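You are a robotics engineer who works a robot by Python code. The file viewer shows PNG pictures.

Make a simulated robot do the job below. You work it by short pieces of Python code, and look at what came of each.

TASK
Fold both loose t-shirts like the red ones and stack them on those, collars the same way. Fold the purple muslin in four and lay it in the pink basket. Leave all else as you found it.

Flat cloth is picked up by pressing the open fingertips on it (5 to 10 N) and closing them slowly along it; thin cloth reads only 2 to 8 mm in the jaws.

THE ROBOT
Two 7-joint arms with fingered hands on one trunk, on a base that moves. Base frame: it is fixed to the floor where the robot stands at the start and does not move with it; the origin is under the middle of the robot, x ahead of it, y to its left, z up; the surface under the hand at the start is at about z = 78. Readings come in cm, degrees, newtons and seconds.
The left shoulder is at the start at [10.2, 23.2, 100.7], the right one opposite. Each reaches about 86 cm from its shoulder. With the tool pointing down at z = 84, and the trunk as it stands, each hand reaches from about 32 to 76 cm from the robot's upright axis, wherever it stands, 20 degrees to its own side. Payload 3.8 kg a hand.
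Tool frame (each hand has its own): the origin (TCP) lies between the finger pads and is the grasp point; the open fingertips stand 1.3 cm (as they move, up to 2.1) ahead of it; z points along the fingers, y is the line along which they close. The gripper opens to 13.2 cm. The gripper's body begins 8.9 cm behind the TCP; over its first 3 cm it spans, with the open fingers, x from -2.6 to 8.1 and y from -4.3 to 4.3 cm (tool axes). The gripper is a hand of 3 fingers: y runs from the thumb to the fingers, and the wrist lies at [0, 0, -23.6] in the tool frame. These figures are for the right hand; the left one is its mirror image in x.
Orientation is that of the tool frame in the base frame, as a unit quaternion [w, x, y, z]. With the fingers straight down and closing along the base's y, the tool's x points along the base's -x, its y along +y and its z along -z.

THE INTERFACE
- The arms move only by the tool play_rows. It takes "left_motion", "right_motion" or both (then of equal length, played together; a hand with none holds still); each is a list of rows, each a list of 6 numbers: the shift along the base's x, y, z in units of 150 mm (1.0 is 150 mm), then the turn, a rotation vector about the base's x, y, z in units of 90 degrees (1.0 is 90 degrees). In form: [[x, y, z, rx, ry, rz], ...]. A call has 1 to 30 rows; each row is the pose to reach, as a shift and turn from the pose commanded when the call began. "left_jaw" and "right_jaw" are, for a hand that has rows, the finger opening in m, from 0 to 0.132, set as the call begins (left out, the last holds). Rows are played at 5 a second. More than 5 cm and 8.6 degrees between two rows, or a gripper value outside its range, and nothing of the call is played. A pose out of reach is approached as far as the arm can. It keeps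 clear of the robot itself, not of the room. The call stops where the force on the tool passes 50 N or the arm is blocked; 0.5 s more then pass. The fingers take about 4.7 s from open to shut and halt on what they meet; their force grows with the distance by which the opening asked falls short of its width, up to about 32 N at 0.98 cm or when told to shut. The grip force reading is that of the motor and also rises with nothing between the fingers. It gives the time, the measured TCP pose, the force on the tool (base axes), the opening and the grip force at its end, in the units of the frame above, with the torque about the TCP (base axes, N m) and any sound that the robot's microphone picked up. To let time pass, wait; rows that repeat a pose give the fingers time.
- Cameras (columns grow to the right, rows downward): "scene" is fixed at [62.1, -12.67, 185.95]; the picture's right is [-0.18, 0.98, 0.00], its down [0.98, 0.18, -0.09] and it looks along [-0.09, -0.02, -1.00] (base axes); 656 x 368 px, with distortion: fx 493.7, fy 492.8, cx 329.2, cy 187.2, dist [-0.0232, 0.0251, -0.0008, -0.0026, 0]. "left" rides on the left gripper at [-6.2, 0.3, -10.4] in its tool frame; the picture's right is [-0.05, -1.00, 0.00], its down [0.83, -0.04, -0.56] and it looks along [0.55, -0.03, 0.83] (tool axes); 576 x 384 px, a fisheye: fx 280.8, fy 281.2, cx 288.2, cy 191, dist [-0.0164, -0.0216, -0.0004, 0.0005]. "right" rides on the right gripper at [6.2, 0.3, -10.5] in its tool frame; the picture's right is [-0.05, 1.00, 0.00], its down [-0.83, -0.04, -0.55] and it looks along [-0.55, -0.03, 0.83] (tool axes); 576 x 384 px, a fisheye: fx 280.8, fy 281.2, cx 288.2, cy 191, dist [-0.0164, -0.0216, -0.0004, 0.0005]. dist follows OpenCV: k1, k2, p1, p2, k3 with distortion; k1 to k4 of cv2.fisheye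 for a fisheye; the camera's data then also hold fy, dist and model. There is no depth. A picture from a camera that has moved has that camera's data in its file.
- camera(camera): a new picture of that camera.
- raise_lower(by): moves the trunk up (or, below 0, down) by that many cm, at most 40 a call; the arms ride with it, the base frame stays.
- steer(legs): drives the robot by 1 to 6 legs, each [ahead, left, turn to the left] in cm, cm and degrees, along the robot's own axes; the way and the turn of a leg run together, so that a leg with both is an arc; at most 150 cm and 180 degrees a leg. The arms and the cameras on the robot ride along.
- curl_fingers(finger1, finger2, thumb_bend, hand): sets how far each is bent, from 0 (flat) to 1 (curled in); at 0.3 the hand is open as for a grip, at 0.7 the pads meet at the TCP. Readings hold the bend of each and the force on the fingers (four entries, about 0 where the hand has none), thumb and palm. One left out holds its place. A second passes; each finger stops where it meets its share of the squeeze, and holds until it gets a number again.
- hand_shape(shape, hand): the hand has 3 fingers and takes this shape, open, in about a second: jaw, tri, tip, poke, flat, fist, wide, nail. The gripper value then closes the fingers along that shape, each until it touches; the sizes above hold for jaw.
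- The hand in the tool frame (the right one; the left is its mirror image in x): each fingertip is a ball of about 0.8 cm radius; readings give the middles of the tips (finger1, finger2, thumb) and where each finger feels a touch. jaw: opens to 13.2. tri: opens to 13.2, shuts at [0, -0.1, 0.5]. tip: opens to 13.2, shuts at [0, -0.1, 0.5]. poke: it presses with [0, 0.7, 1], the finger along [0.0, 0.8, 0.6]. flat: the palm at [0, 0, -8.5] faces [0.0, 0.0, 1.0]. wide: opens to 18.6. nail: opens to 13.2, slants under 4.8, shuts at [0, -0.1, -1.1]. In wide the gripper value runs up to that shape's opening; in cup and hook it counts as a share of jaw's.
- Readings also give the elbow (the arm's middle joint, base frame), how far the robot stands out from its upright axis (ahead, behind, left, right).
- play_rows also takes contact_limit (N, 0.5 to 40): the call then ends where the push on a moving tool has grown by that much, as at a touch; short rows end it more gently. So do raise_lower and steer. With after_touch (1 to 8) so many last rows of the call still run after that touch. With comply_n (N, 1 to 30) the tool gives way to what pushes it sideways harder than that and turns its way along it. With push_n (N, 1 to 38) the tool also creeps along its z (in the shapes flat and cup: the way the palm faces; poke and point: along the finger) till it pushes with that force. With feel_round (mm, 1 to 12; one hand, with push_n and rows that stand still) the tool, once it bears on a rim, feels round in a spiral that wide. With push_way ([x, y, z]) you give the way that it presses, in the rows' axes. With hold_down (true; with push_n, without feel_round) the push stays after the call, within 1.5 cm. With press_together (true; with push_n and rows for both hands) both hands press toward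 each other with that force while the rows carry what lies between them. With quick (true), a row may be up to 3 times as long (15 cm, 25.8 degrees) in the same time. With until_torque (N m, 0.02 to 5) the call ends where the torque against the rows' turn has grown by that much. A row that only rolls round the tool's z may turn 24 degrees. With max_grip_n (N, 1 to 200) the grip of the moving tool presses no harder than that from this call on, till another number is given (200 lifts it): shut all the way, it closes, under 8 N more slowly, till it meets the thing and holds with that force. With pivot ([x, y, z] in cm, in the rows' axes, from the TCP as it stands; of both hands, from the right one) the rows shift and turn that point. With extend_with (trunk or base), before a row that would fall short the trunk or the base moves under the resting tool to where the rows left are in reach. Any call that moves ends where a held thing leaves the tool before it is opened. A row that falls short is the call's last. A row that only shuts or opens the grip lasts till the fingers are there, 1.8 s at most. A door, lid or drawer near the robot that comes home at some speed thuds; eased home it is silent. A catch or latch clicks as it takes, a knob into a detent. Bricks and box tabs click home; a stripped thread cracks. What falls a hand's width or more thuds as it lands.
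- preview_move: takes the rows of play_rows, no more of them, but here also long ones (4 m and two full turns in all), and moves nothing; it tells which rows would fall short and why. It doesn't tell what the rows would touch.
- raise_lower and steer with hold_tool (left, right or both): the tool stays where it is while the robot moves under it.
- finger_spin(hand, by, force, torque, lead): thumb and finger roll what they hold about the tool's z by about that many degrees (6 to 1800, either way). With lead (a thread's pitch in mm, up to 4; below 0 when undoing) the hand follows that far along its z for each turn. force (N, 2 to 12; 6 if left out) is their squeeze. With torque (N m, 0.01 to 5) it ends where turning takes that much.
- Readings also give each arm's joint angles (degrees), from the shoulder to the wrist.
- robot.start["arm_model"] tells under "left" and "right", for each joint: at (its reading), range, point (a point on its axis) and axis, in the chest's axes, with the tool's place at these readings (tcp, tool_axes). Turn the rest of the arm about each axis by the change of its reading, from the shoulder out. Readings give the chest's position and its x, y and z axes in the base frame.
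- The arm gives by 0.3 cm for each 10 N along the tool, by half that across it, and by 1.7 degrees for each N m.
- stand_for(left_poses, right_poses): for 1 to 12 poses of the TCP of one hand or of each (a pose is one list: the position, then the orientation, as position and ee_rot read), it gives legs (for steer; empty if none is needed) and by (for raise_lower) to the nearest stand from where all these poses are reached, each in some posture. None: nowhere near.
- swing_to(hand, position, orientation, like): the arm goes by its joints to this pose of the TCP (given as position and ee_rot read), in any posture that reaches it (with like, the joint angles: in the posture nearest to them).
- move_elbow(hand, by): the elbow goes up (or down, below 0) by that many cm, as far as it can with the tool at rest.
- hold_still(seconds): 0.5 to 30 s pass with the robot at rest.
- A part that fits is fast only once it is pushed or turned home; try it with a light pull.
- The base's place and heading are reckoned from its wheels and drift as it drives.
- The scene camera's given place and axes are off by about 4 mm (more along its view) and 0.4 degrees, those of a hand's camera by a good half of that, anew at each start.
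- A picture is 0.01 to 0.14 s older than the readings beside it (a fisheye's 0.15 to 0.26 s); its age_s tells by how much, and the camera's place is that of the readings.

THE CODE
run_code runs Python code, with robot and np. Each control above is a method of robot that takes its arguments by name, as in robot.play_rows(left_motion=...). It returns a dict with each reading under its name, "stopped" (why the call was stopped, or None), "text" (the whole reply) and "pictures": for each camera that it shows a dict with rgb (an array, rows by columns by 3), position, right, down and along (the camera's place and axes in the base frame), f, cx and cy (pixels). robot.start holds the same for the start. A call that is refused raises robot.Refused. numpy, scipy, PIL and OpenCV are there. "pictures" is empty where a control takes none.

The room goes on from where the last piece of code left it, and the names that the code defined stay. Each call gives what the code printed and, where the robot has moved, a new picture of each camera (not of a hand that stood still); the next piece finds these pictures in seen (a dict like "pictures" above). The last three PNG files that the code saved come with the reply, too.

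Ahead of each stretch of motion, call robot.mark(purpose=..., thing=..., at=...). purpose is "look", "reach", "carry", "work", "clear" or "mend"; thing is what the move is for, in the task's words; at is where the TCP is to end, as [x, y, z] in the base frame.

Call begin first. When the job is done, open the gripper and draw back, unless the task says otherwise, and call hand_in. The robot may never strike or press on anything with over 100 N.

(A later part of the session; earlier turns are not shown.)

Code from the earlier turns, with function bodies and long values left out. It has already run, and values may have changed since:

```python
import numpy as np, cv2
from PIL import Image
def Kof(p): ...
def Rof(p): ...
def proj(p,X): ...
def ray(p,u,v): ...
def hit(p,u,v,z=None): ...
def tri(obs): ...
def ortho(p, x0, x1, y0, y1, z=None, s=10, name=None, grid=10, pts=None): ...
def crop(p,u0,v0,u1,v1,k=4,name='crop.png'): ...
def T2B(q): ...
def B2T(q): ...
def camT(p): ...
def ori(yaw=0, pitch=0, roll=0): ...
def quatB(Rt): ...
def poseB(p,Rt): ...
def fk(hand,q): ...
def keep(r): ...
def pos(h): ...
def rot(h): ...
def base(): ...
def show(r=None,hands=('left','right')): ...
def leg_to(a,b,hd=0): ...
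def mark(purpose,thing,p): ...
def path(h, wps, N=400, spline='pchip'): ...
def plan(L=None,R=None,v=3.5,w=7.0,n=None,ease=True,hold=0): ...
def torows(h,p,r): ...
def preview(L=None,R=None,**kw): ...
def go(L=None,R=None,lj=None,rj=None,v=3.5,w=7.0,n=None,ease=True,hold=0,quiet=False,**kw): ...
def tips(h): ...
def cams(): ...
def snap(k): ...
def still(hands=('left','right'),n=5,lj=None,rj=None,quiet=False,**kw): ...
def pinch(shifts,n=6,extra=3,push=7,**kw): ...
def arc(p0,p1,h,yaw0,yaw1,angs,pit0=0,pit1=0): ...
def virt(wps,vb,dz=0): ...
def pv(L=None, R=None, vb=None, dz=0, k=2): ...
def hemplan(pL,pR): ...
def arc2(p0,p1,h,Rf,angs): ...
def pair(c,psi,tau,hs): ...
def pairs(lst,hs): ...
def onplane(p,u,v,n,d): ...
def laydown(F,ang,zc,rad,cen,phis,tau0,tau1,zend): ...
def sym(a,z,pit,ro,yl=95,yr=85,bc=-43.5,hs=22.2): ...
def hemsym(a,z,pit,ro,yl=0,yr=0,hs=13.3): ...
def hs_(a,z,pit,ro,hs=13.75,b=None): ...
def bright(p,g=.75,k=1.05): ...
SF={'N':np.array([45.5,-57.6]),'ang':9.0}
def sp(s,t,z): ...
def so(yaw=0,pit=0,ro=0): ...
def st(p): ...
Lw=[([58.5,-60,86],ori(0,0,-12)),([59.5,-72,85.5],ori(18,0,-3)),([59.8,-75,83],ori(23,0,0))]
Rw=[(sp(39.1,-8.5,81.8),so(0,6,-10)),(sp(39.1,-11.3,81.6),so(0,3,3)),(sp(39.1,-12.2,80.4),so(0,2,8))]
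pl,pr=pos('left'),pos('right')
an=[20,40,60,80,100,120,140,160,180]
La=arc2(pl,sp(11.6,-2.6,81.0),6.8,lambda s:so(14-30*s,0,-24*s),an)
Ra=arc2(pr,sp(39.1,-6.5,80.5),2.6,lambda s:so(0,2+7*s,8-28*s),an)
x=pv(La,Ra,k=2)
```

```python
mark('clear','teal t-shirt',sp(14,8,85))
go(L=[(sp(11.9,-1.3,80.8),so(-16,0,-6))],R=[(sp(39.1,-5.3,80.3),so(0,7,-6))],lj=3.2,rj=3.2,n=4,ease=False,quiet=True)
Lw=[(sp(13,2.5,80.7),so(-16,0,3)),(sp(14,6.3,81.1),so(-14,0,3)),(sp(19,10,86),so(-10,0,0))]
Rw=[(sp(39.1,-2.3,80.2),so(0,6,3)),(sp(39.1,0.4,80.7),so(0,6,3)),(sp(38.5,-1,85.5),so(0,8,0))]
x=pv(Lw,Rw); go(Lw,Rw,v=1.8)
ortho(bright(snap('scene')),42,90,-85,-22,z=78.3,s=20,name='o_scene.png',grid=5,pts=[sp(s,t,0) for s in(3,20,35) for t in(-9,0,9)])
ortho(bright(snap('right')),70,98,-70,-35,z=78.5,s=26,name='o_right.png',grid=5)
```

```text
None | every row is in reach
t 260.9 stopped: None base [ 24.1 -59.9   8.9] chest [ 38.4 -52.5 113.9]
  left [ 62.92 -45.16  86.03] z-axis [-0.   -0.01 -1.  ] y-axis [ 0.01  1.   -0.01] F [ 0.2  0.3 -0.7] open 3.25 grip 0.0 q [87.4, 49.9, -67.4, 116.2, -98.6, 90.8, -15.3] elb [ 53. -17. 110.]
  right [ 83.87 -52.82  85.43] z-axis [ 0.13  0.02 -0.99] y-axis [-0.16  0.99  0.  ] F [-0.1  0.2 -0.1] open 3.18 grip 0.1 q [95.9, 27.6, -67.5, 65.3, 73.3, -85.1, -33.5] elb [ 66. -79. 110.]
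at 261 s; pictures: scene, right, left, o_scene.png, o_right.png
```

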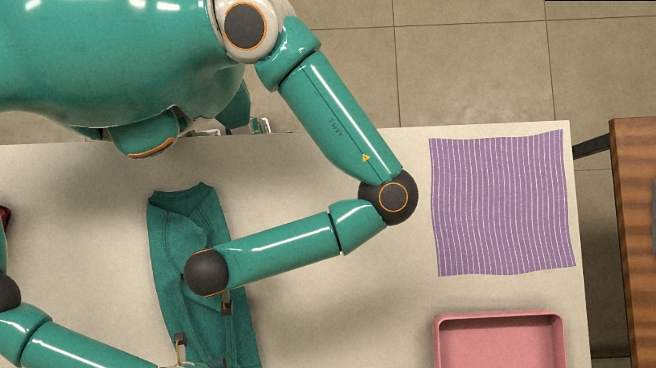

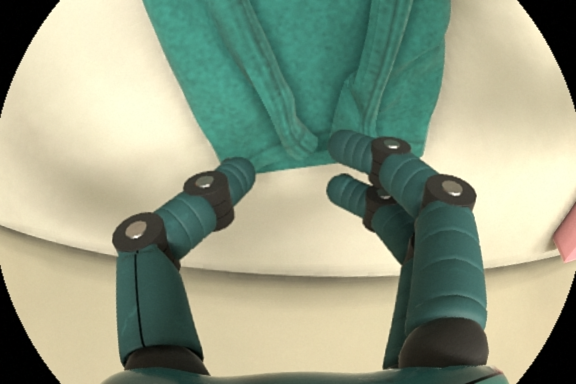

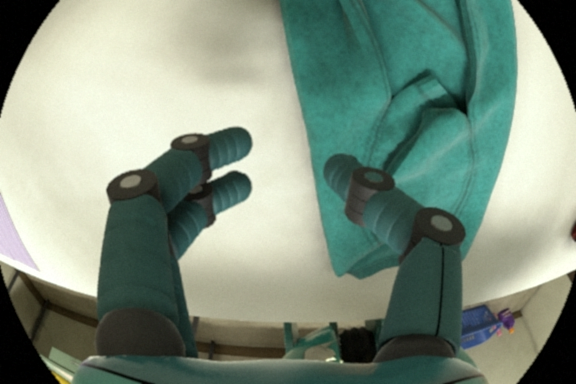

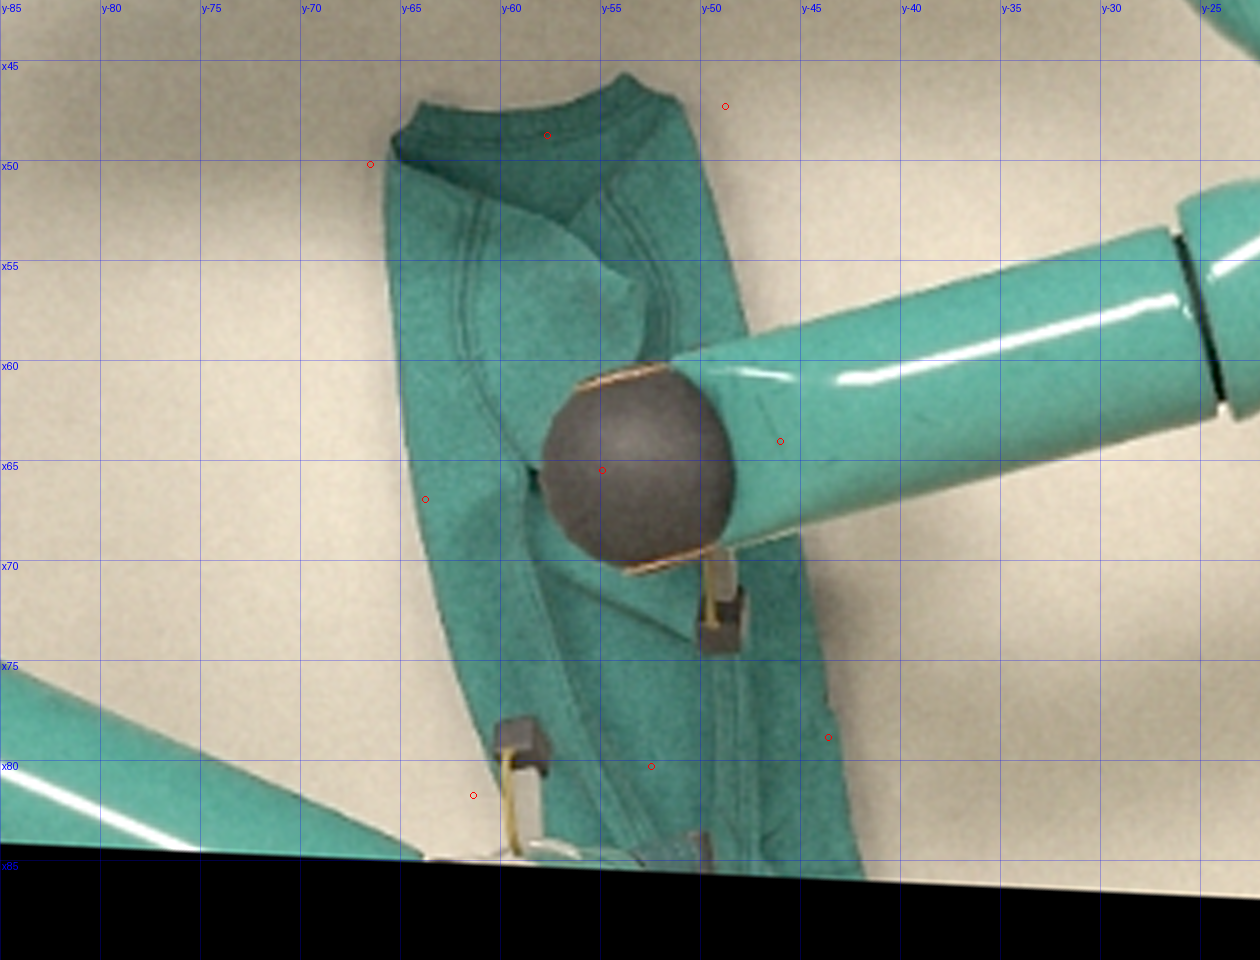

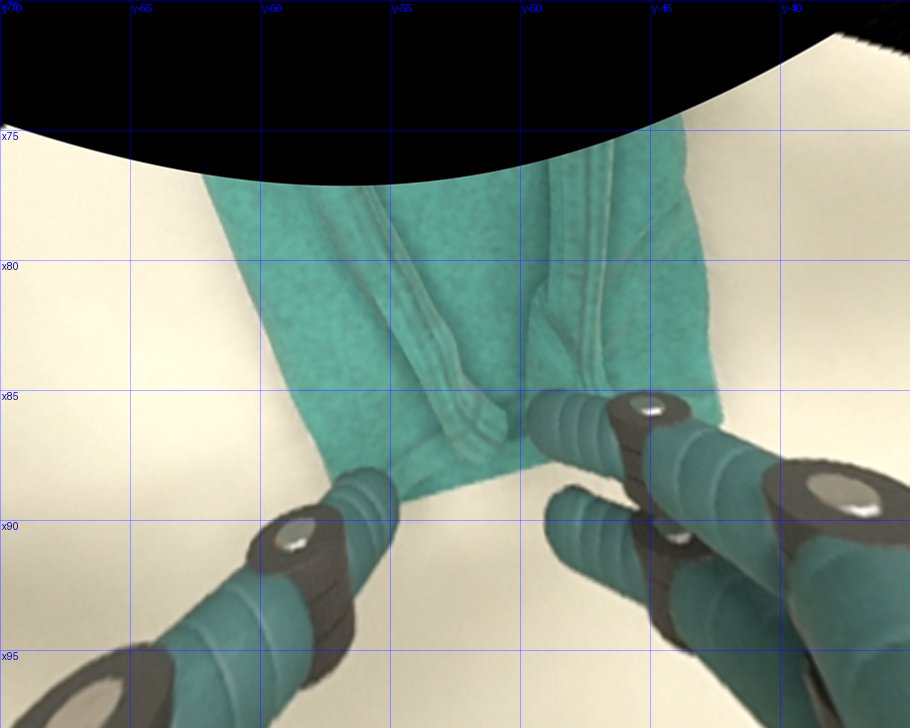

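```python
SF['N']=np.array([46.2,-58.9]); SF['ang']=12.6
print(st([89.8,-57]),st([86.3,-42.2]))
def sp2(s,z,tau,tc=0,hs=5.6): return pair(sp(s,tc,z),90+SF['ang'],tau,hs)
W=[sp2(39.6,82.6,0)]
Lw=[([72,-41,87],so(45,0,0)),([81,-43,85],so(82,0,0)),W[0][0]]; Rw=[([84.5,-57,85.5],so(45,4)),([86,-57,84.5],so(82,0)),W[0][1]]
x=pv(Lw+[sp2(39.6,79.2,0)[0]],Rw+[sp2(39.6,79.2,0)[1]])
if 'fall short' not in x['text']:
    mark('reach','teal t-shirt',sp(39.6,-5.6,79.5))
    go(Lw,Rw,lj=4.2,rj=4.2,v=3.5)
    ortho(bright(snap('left')),70,98,-66,-34,z=78.6,s=26,name='o_left.png',grid=5,pts=np.vstack([tips('left'),tips('right')]))
    ortho(bright(snap('right')),70,98,-66,-34,z=78.6,s=26,name='o_right.png',grid=5,pts=np.vstack([tips('left'),tips('right')]))
    ortho(bright(snap('scene')),42,90,-85,-22,z=78.3,s=20,name='o_scene.png',grid=5,pts=[sp(s,t,0) for s in(0,22,35) for t in(-9,0,9)])
```

```text
[42.96444298 -7.65680348] [42.77725429  7.55026594]
None | every row is in reach
t 265.2 stopped: None base [ 24.1 -59.9   8.9] chest [ 38.4 -52.5 113.9]
  left [ 83.63 -44.77  82.63] z-axis [-0.  0. -1.] y-axis [-0.98 -0.22  0.  ] F [ 0.2  0.3 -0.6] open 4.2 grip 0.0 q [94.0, 25.8, -65.4, 51.8, -102.8, 87.5, 48.2] elb [ 58. -30. 108.]
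  right [ 86.1  -55.72  82.64] z-axis [-0.  0. -1.] y-axis [-0.98 -0.22  0.  ] F [-0.1 -0.1  0.1] open 4.13 grip 0.2 q [97.0, 24.0, -70.9, 46.9, 82.5, -84.3, -141.3] elb [ 65. -77. 109.]
at 265 s; pictures: scene, right, left, o_left.png, o_right.png, o_scene.png
```

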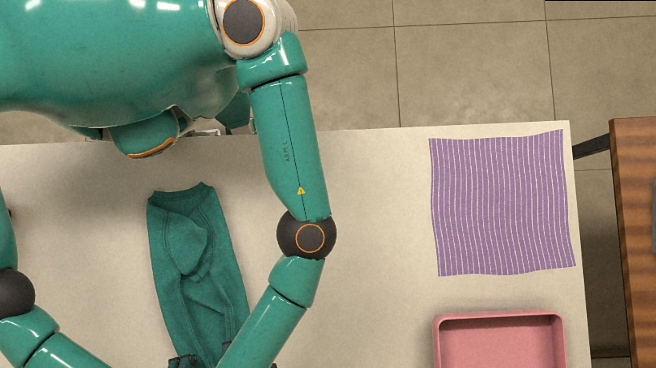

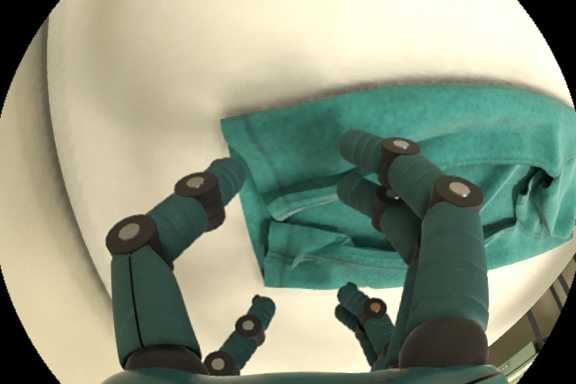

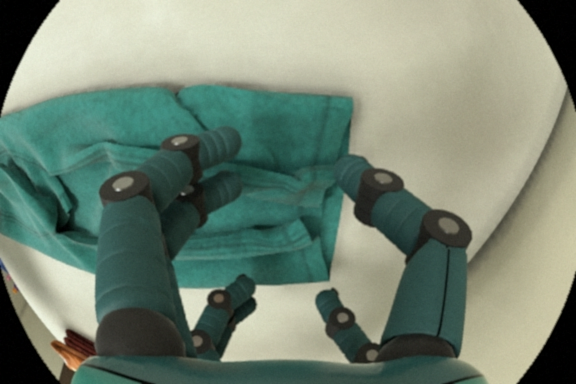

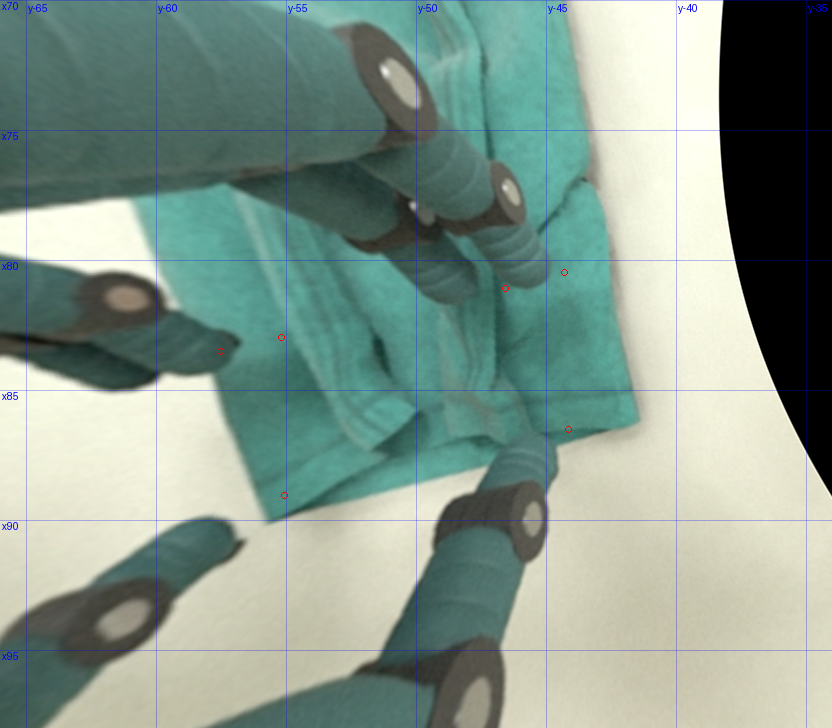

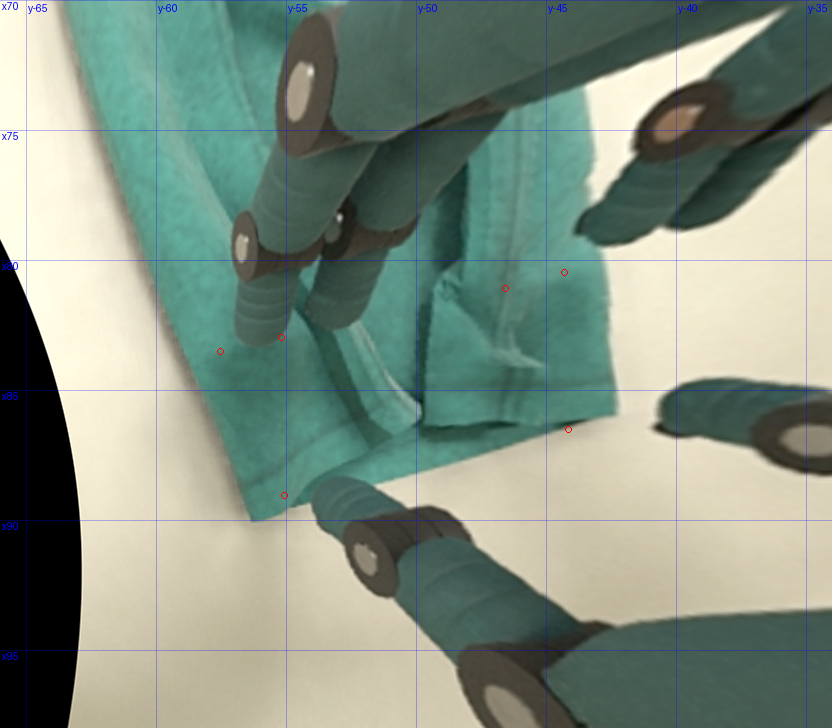

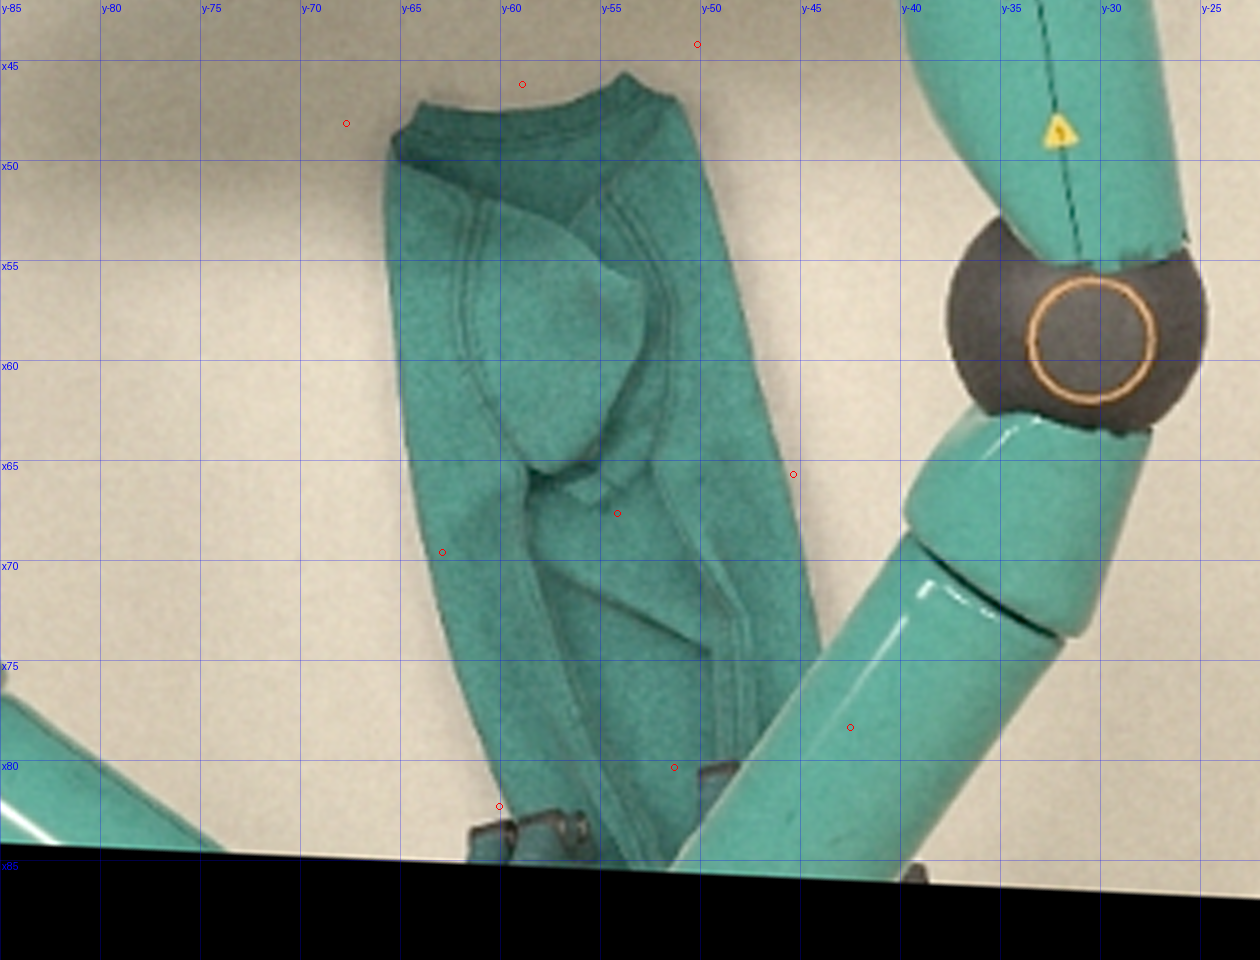

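```python
w=sp2(39.7,80.2,0,tc=0.45)
go([w[0]],[w[1]],n=3,quiet=True)
still(n=7,push_n=8)
u=np.array(sp(1,0,0))-np.array(sp(0,0,0))
mark('work','teal t-shirt',sp(7.3,-5.6,81.5))
r=pinch({'left':-1.7*u,'right':-1.7*u},n=7,extra=3,push=8)
print(st(pos('left')),st(pos('right')))
```

```text
t 268.0 stopped: None base [ 24.1 -59.9   8.9] chest [ 38.3 -52.5 113.9]
  left [ 83.56 -44.36  79.31] z-axis [-0.01  0.   -1.  ] y-axis [-0.98 -0.22  0.01] F [0.6 0.7 8.5] open 4.2 grip 0.0 q [91.7, 24.0, -66.4, 48.3, -103.6, 84.3, 46.0] elb [ 58. -30. 107.]
  right [ 86.   -55.28  79.6 ] z-axis [ 0.  0. -1.] y-axis [-0.98 -0.22 -0.  ] F [-0.4 -0.2  9. ] open 4.17 grip 0.0 q [95.1, 20.6, -71.2, 41.9, 81.0, -81.7, -143.3] elb [ 65. -76. 108.]
t 270.5 stopped: None base [ 24.1 -59.9   8.9] chest [ 38.4 -52.5 113.9]
  left [ 81.97 -44.72  79.29] z-axis [-0. -0. -1.] y-axis [-0.97 -0.22  0.  ] F [0.6 0.2 5.1] open 0.53 grip 31.5 q [90.1, 27.3, -66.6, 57.0, -104.2, 84.7, 51.4] elb [ 57. -28. 106.]
  right [ 84.46 -55.54  79.55] z-axis [ 0.    0.01 -1.  ] y-axis [-0.98 -0.22 -0.01] F [-0.2  0.8  6.3] open 0.14 grip 31.6 q [93.5, 24.7, -71.3, 52.0, 80.0, -81.9, -137.6] elb [ 65. -78. 108.]
left [[-1.2, 0.88, 0.4], [1.24, 0.99, 0.46], [-0.03, -0.9, 0.26]] [0.0, 0.0, 0.0, 0.0, 0.0, 0.0]
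right [[1.24, 0.67, 0.38], [-1.16, 0.54, 0.41], [0.04, -1.0, 0.41]] [0.1, 0.0, 0.1, 0.0, 0.1, 0.0]
[37.99880333  6.03839214] [38.06674683 -5.06675458]
at 271 s; pictures: scene, right, left
```

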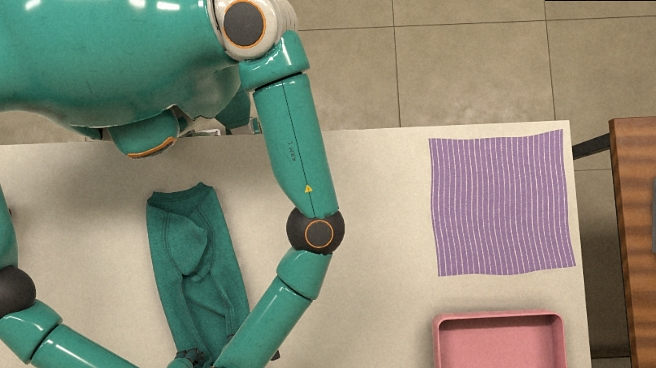

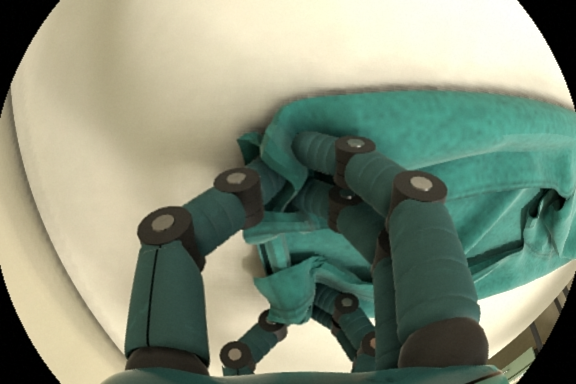

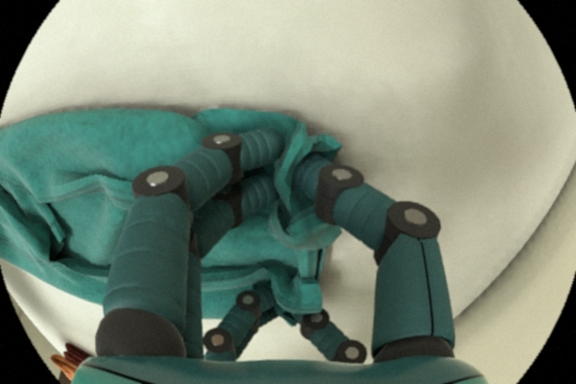

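```python
show()
print(SF)
p=snap('scene')
ortho(bright(p),25,100,-125,35,s=7,name='o.png',grid=5)
```

```text
t 270.5 stopped: None base [ 24.1 -59.9   8.9] chest [ 38.4 -52.5 113.9]
  left [ 81.97 -44.72  79.29] z-axis [-0. -0. -1.] y-axis [-0.97 -0.22  0.  ] F [0.6 0.2 5.1] open 0.53 grip 31.5 q [90.1, 27.3, -66.6, 57.0, -104.2, 84.7, 51.4] elb [ 57. -28. 106.]
  right [ 84.46 -55.54  79.55] z-axis [ 0.    0.01 -1.  ] y-axis [-0.98 -0.22 -0.01] F [-0.2  0.8  6.3] open 0.14 grip 31.6 q [93.5, 24.7, -71.3, 52.0, 80.0, -81.9, -137.6] elb [ 65. -78. 108.]
{'N': array([ 46.2, -58.9]), 'ang': 12.6}
at 271 s; pictures: o.png
```

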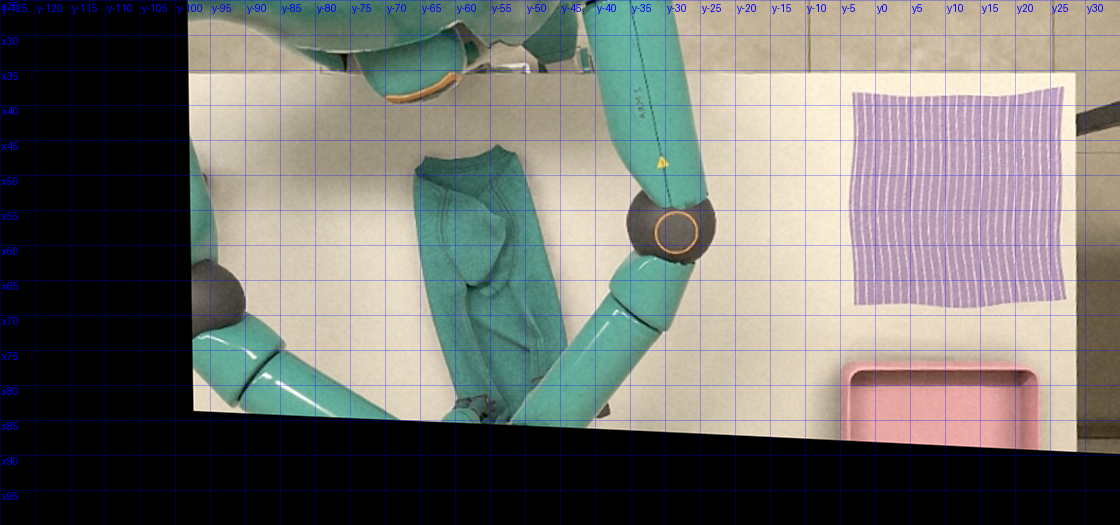

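```python
pl=snap('left'); pr=snap('right')
Image.fromarray(np.hstack([bright(pl)['rgb'],bright(pr)['rgb']])).save('h.png')
print(st(pos('left')),st(pos('right')),tips('left'),tips('right'))
```

```text
[37.99880333  6.03839214] [38.06674683 -5.06675458] [[ 80.84010815 -43.74524489  78.89021463]
 [ 81.27770838 -46.1482705   78.83299604]
 [ 82.83663686 -44.48798683  79.02844468]] [[ 84.07324874 -56.89421603  79.15879742]
 [ 83.67716207 -54.52341613  79.14385928]
 [ 85.44166889 -55.35894774  79.14547185]]
at 271 s; pictures: h.png
```

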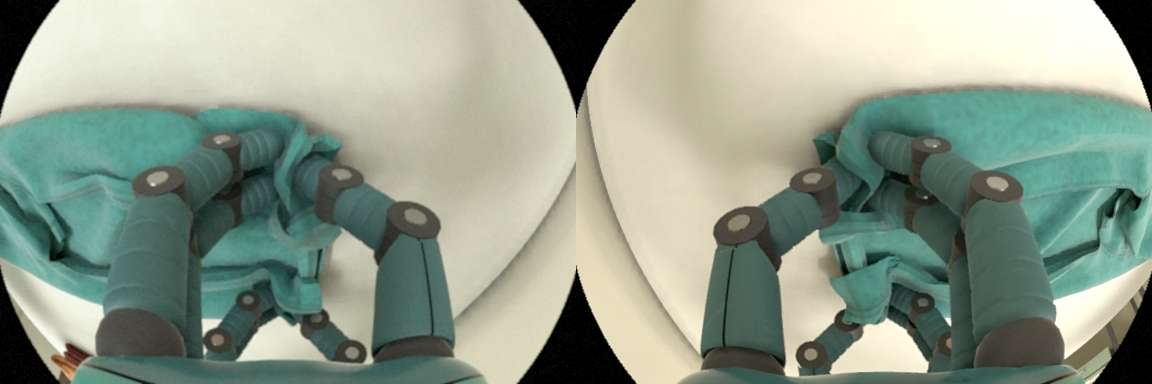

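```python
def two(lst): return [x[0] for x in lst],[x[1] for x in lst]
A=[sp2(37.0,83,-2,0.45,5.56),sp2(34.5,86.5,-5,0.45,5.56),sp2(30.5,88.8,-8,0.45,5.56)]
L,R=two(A); pv(L,R)
an=np.radians(12.6); b0=base(); vb=[b0[0]-15*np.cos(an),b0[1]-15*np.sin(an),b0[2]]
print(vb)
B=[sp2(15.5,88.8,-8,0.45,5.56),sp2(11.5,86.5,-15,0.4,5.56),sp2(8.7,83.8,-22,0.3,5.56),sp2(7.3,81.5,-25,0.3,5.56),sp2(5.8,81.2,-12,0.3,5.6),sp2(-0.5,80.8,-8,0.3,5.6),sp2(-1.5,88,0,0.3,5.6)]
L,R=two(B); pv(L,R,vb=vb)
# then pick up at the far fold end
C=[sp2(-1.5,88,0,0.3,5.6),sp2(10,90,8,0.3,5.6),sp2(20.5,85,15,0.3,5.6),sp2(20.5,80.6,15,0.3,5.6)]
L,R=two(C); pv(L,R,vb=vb)
```

```text
None | every row is in reach
[np.float64(9.498150938659869), np.float64(-63.146844812996875), np.float64(8.87)]
[np.float64(9.498150938659869), np.float64(-63.146844812996875), np.float64(8.87)] | every row is in reach
[np.float64(9.498150938659869), np.float64(-63.146844812996875), np.float64(8.87)] | every row is in reach
at 271 s; pictures: scene
```

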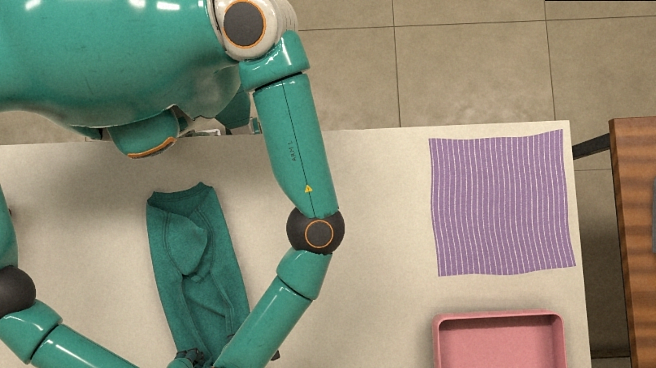

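```python
mark('work','teal t-shirt',sp(7.3,0.3,81.5))
L,R=two(A); r=go(L=L,R=R,v=2.5)
p=snap('scene'); ortho(bright(p),35,90,-85,-30,s=12,name='o.png',grid=5)
```

```text
t 272.4 stopped: None base [ 24.1 -59.9   8.9] chest [ 38.4 -52.5 114. ]
  left [ 74.6  -46.31  88.5 ] z-axis [ 0.14  0.03 -0.99] y-axis [-0.97 -0.21 -0.14] F [ 0.7 -0.6 -0.8] open 0.45 grip 32.2 q [91.8, 40.8, -64.3, 95.2, -106.0, 92.6, 75.7] elb [ 56. -22. 110.]
  right [ 77.04 -57.35  88.53] z-axis [ 0.14  0.03 -0.99] y-axis [-0.97 -0.22 -0.14] F [-0.2  0.8 -0.1] open 0.1 grip 31.9 q [95.2, 41.6, -69.0, 93.3, 77.4, -87.8, -112.5] elb [ 66. -87. 112.]
at 272 s; pictures: scene, right, left, o.png
```

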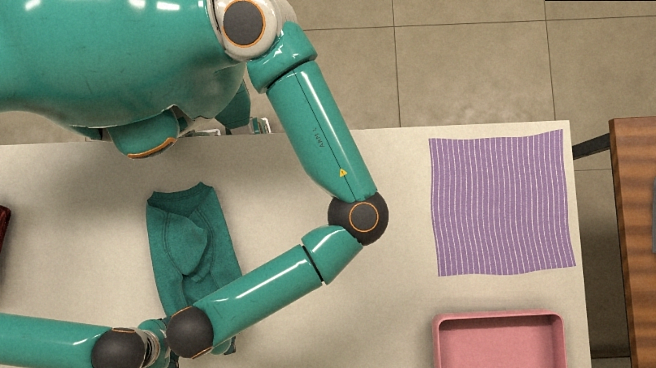

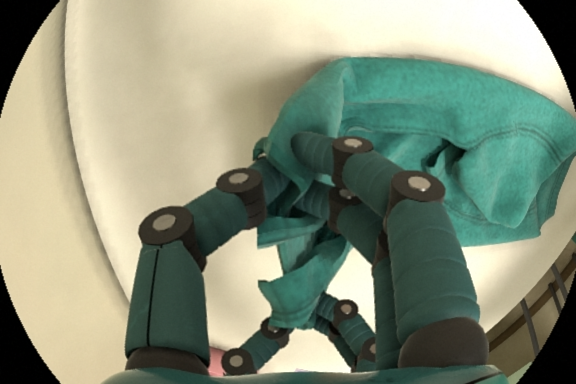

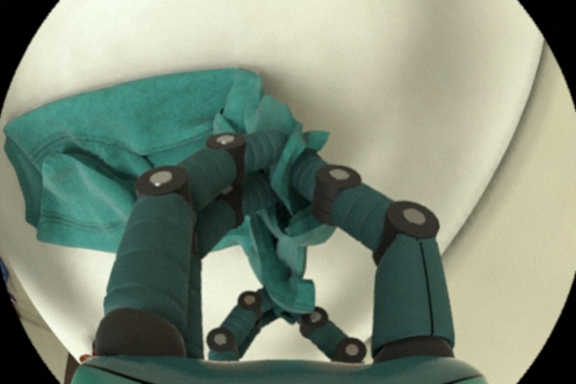

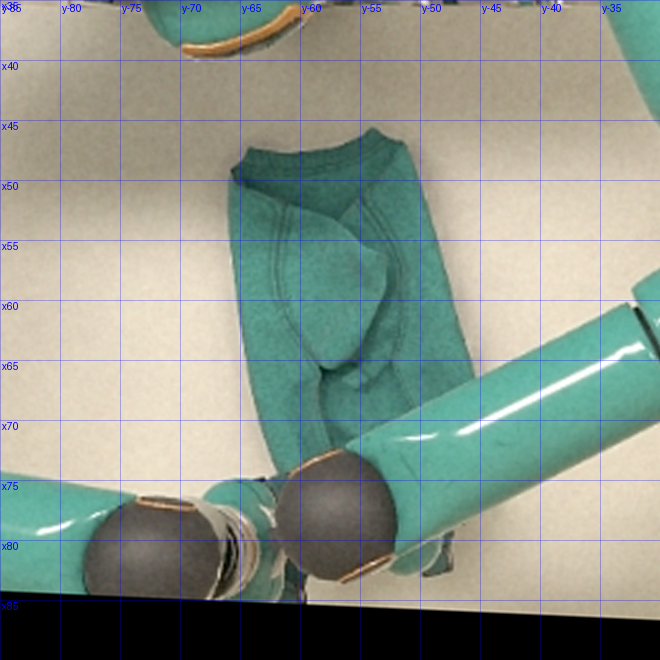

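```python
r=keep(robot.steer(legs=[leg_to(*vb)])); show()
print(st(pos('left')),st(pos('right')))
L,R=two([sp2(11.8,86.6,-15,0.4,5.56),sp2(9.3,84.3,-21,0.3,5.56)]); r=go(L=L,R=R,v=2.2)
p=snap('scene'); ortho(bright(p),35,90,-85,-30,s=12,name='o.png',grid=5)
```

```text
t 274.1 stopped: None base [  9.1 -63.1   8.5] chest [ 24.5 -58.8 114. ]
  left [ 59.69 -49.61  88.54] z-axis [ 0.14  0.03 -0.99] y-axis [-0.97 -0.21 -0.14] F [ 0.7 -0.7 -0.5] open 0.45 grip 32.3 q [91.9, 40.7, -64.4, 94.9, -105.9, 92.6, 75.6] elb [ 41. -25. 110.]
  right [ 62.11 -60.59  88.56] z-axis [ 0.14  0.03 -0.99] y-axis [-0.97 -0.21 -0.14] F [-0.2  0.6  0. ] open 0.1 grip 32.3 q [95.2, 41.5, -69.0, 93.0, 77.5, -87.8, -112.6] elb [ 51. -90. 112.]
[15.19378574  6.11884559] [15.15260545 -5.12265361]
t 276.1 stopped: None base [  9.1 -63.1   8.5] chest [ 24.6 -58.8 114. ]
  left [ 54.02 -51.2   84.3 ] z-axis [ 0.34  0.08 -0.94] y-axis [-0.91 -0.2  -0.35] F [ 0.6 -0.2 -0.5] open 0.45 grip 31.7 q [86.1, 41.6, -71.2, 116.2, -124.8, 92.4, 95.3] elb [ 40. -24. 107.]
  right [ 56.5  -62.01  84.24] z-axis [ 0.35  0.08 -0.93] y-axis [-0.91 -0.2  -0.35] F [-0.1  0.4 -0.3] open 0.14 grip 32.4 q [88.4, 45.9, -74.4, 116.7, 57.0, -85.1, -92.9] elb [ 50. -94. 109.]
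at 276 s; pictures: scene, right, left, o.png
```

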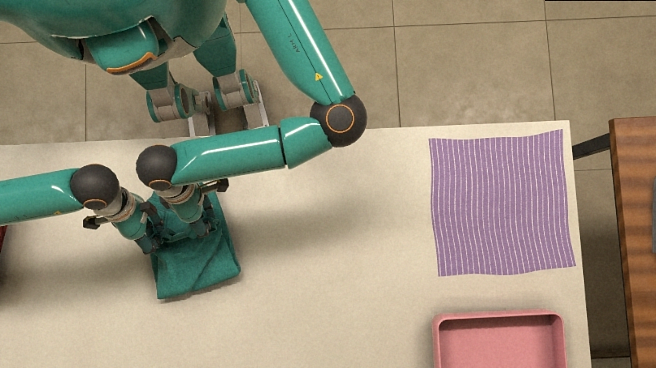

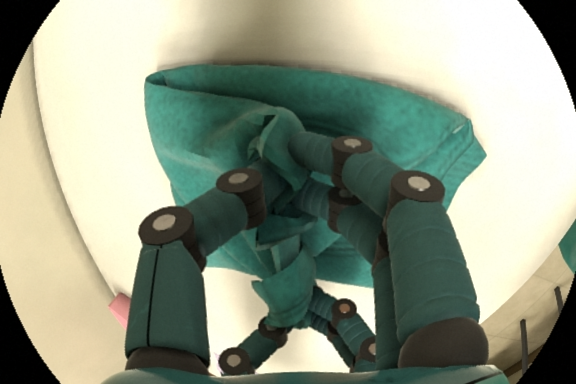

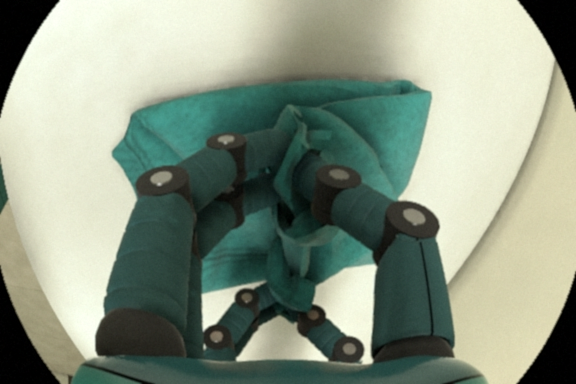

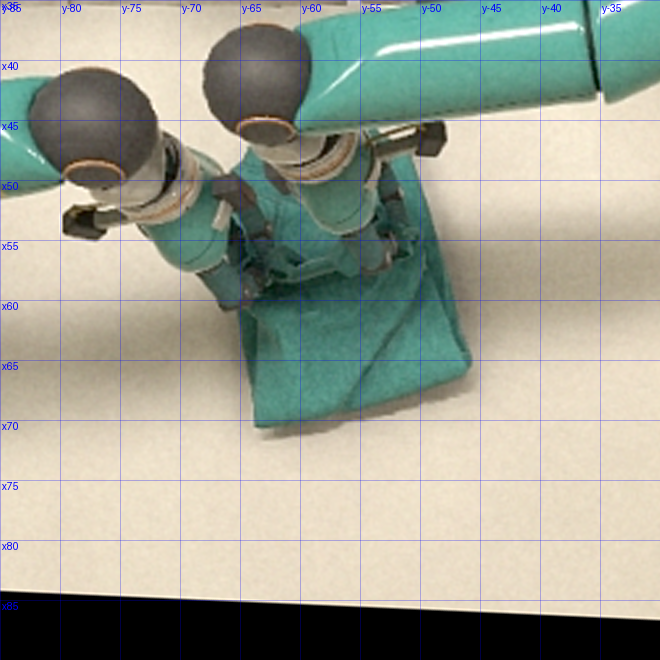

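```python
L,R=two([sp2(7.5,81.6,-25,0.3,5.56)]); r=go(L=L,R=R,v=1.6)
mark('clear','teal t-shirt',sp(-1.5,0.3,88))
L,R=two([sp2(6.2,81.4,-14,0.3,5.6)]); r=go(L=L,R=R,lj=4.2,rj=4.2,n=6,hold=1)
pl=snap('left'); pr=snap('right')
print(tips('left'),tips('right'))
```

```text
t 277.4 stopped: None base [  9.1 -63.1   8.5] chest [ 24.6 -58.8 114. ]
  left [ 52.29 -51.47  81.64] z-axis [ 0.42  0.09 -0.9 ] y-axis [-0.88 -0.19 -0.43] F [ 0.8 -0.7  0. ] open 0.45 grip 32.1 q [83.1, 40.3, -75.6, 120.3, -134.3, 93.2, 100.8] elb [ 39. -24. 105.]
  right [ 54.73 -62.34  81.61] z-axis [ 0.42  0.09 -0.9 ] y-axis [-0.88 -0.2  -0.43] F [ 0.   0.5 -0.1] open 0.14 grip 31.4 q [84.9, 45.2, -78.2, 121.5, 46.6, -85.5, -86.9] elb [ 49. -94. 107.]
t 279.5 stopped: None base [  9.1 -63.1   8.5] chest [ 24.6 -58.8 114. ]
  left [ 50.94 -51.79  81.37] z-axis [ 0.24  0.05 -0.97] y-axis [-0.95 -0.21 -0.24] F [ 0.4  0.  -0.6] open 3.53 grip 1.4 q [82.7, 40.6, -71.3, 116.0, -121.8, 91.6, 95.5] elb [ 39. -24. 105.]
  right [ 53.37 -62.78  81.36] z-axis [ 0.23  0.06 -0.97] y-axis [-0.95 -0.21 -0.24] F [0.  0.2 0. ] open 3.11 grip 1.9 q [85.6, 45.5, -75.1, 116.9, 60.6, -84.3, -93.0] elb [ 49. -94. 107.]
[[ 48.48461184 -51.13392386  80.34659318]
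 [ 49.10285995 -53.51614283  80.37491355]
 [ 53.46398526 -51.22344696  81.57709145]] [[ 51.66225293 -64.37009425  80.45701646]
 [ 51.19506629 -61.9834898   80.31539782]
 [ 55.63342588 -62.28961921  81.58675496]]
at 280 s; pictures: scene, right, left
```

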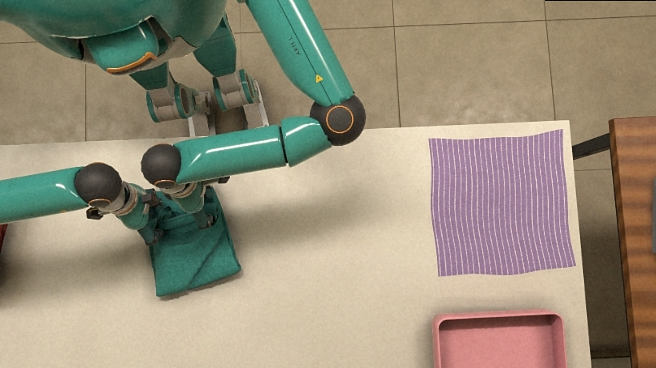

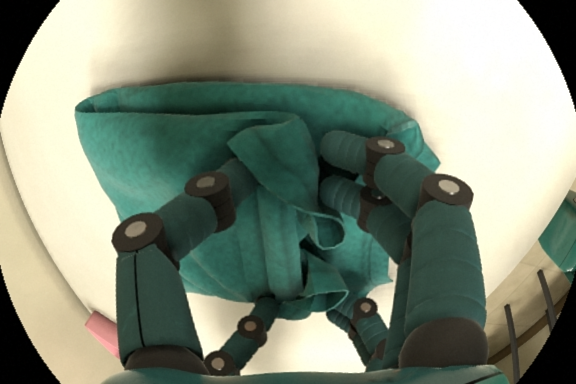

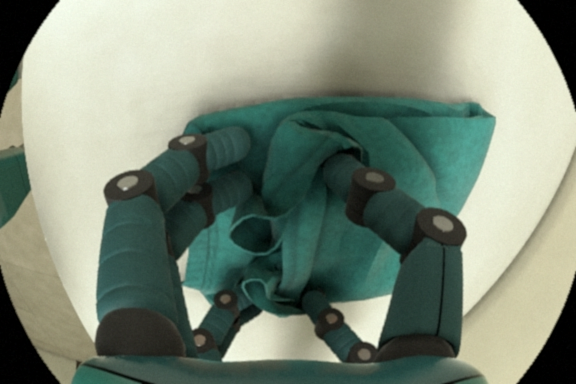

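```python
L,R=two([sp2(3.5,81.3,-7,0.3,5.6),sp2(-0.8,81.2,-2,0.3,5.6),sp2(-2.2,83.0,0,0.3,5.6)]); r=go(L=L,R=R,v=1.5)
```

```text
t 282.0 stopped: None base [  9.1 -63.1   8.5] chest [ 24.5 -58.8 114. ]
  left [ 42.69 -53.62  83.  ] z-axis [ 0.    0.01 -1.  ] y-axis [-0.98 -0.22 -0.  ] F [ 0.6  0.1 -0.8] open 4.2 grip 0.0 q [81.9, 39.7, -67.8, 121.8, -106.8, 95.7, 101.0] elb [ 39. -24. 105.]
  right [ 45.16 -64.58  82.97] z-axis [ 0.  0. -1.] y-axis [-0.97 -0.22  0.  ] F [-0.  -0.1 -0.4] open 4.23 grip 0.1 q [85.3, 46.1, -72.2, 123.3, 75.8, -89.5, -89.8] elb [ 49. -94. 108.]
at 282 s; pictures: scene, right, left
```

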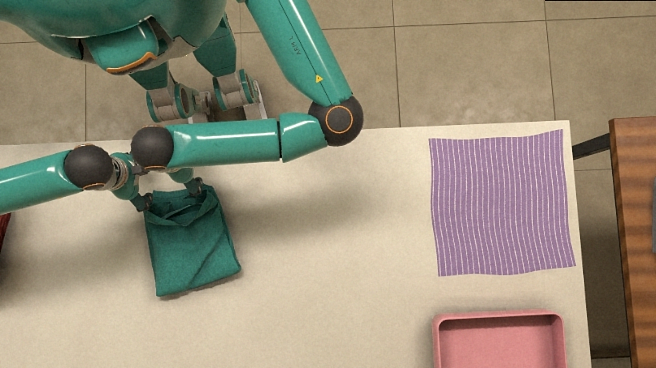

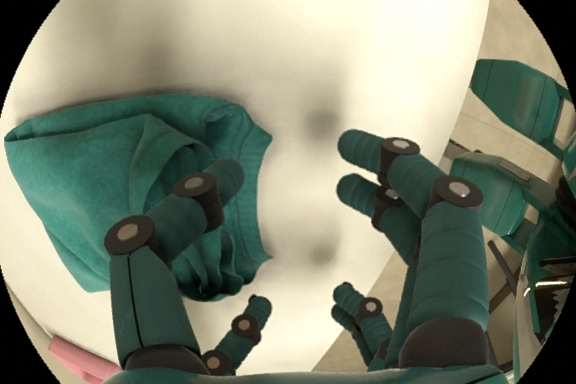

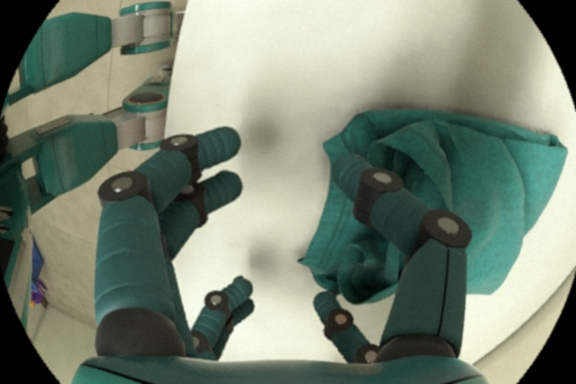

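```python
p=snap('scene'); pl=snap('left'); pr=snap('right')
ims=[ortho(bright(q),40,76,-72,-40,z=79.5,s=16,grid=5) for q in (p,pl,pr)]
Image.fromarray(np.hstack([np.array(i) for i in ims])).save('o.png')
x=bright(p)['rgb'][165:310,125:265]; Image.fromarray(cv2.resize(x,None,fx=6,fy=6,interpolation=cv2.INTER_CUBIC)).save('c.png')
Image.fromarray(np.hstack([cv2.resize(bright(pl)['rgb'][80:330,280:576],None,fx=2.5,fy=2.5,interpolation=cv2.INTER_CUBIC),cv2.resize(bright(pr)['rgb'][80:330,0:296],None,fx=2.5,fy=2.5,interpolation=cv2.INTER_CUBIC)])).save('h.png')
```

```text
at 282 s; pictures: o.png, c.png, h.png
```

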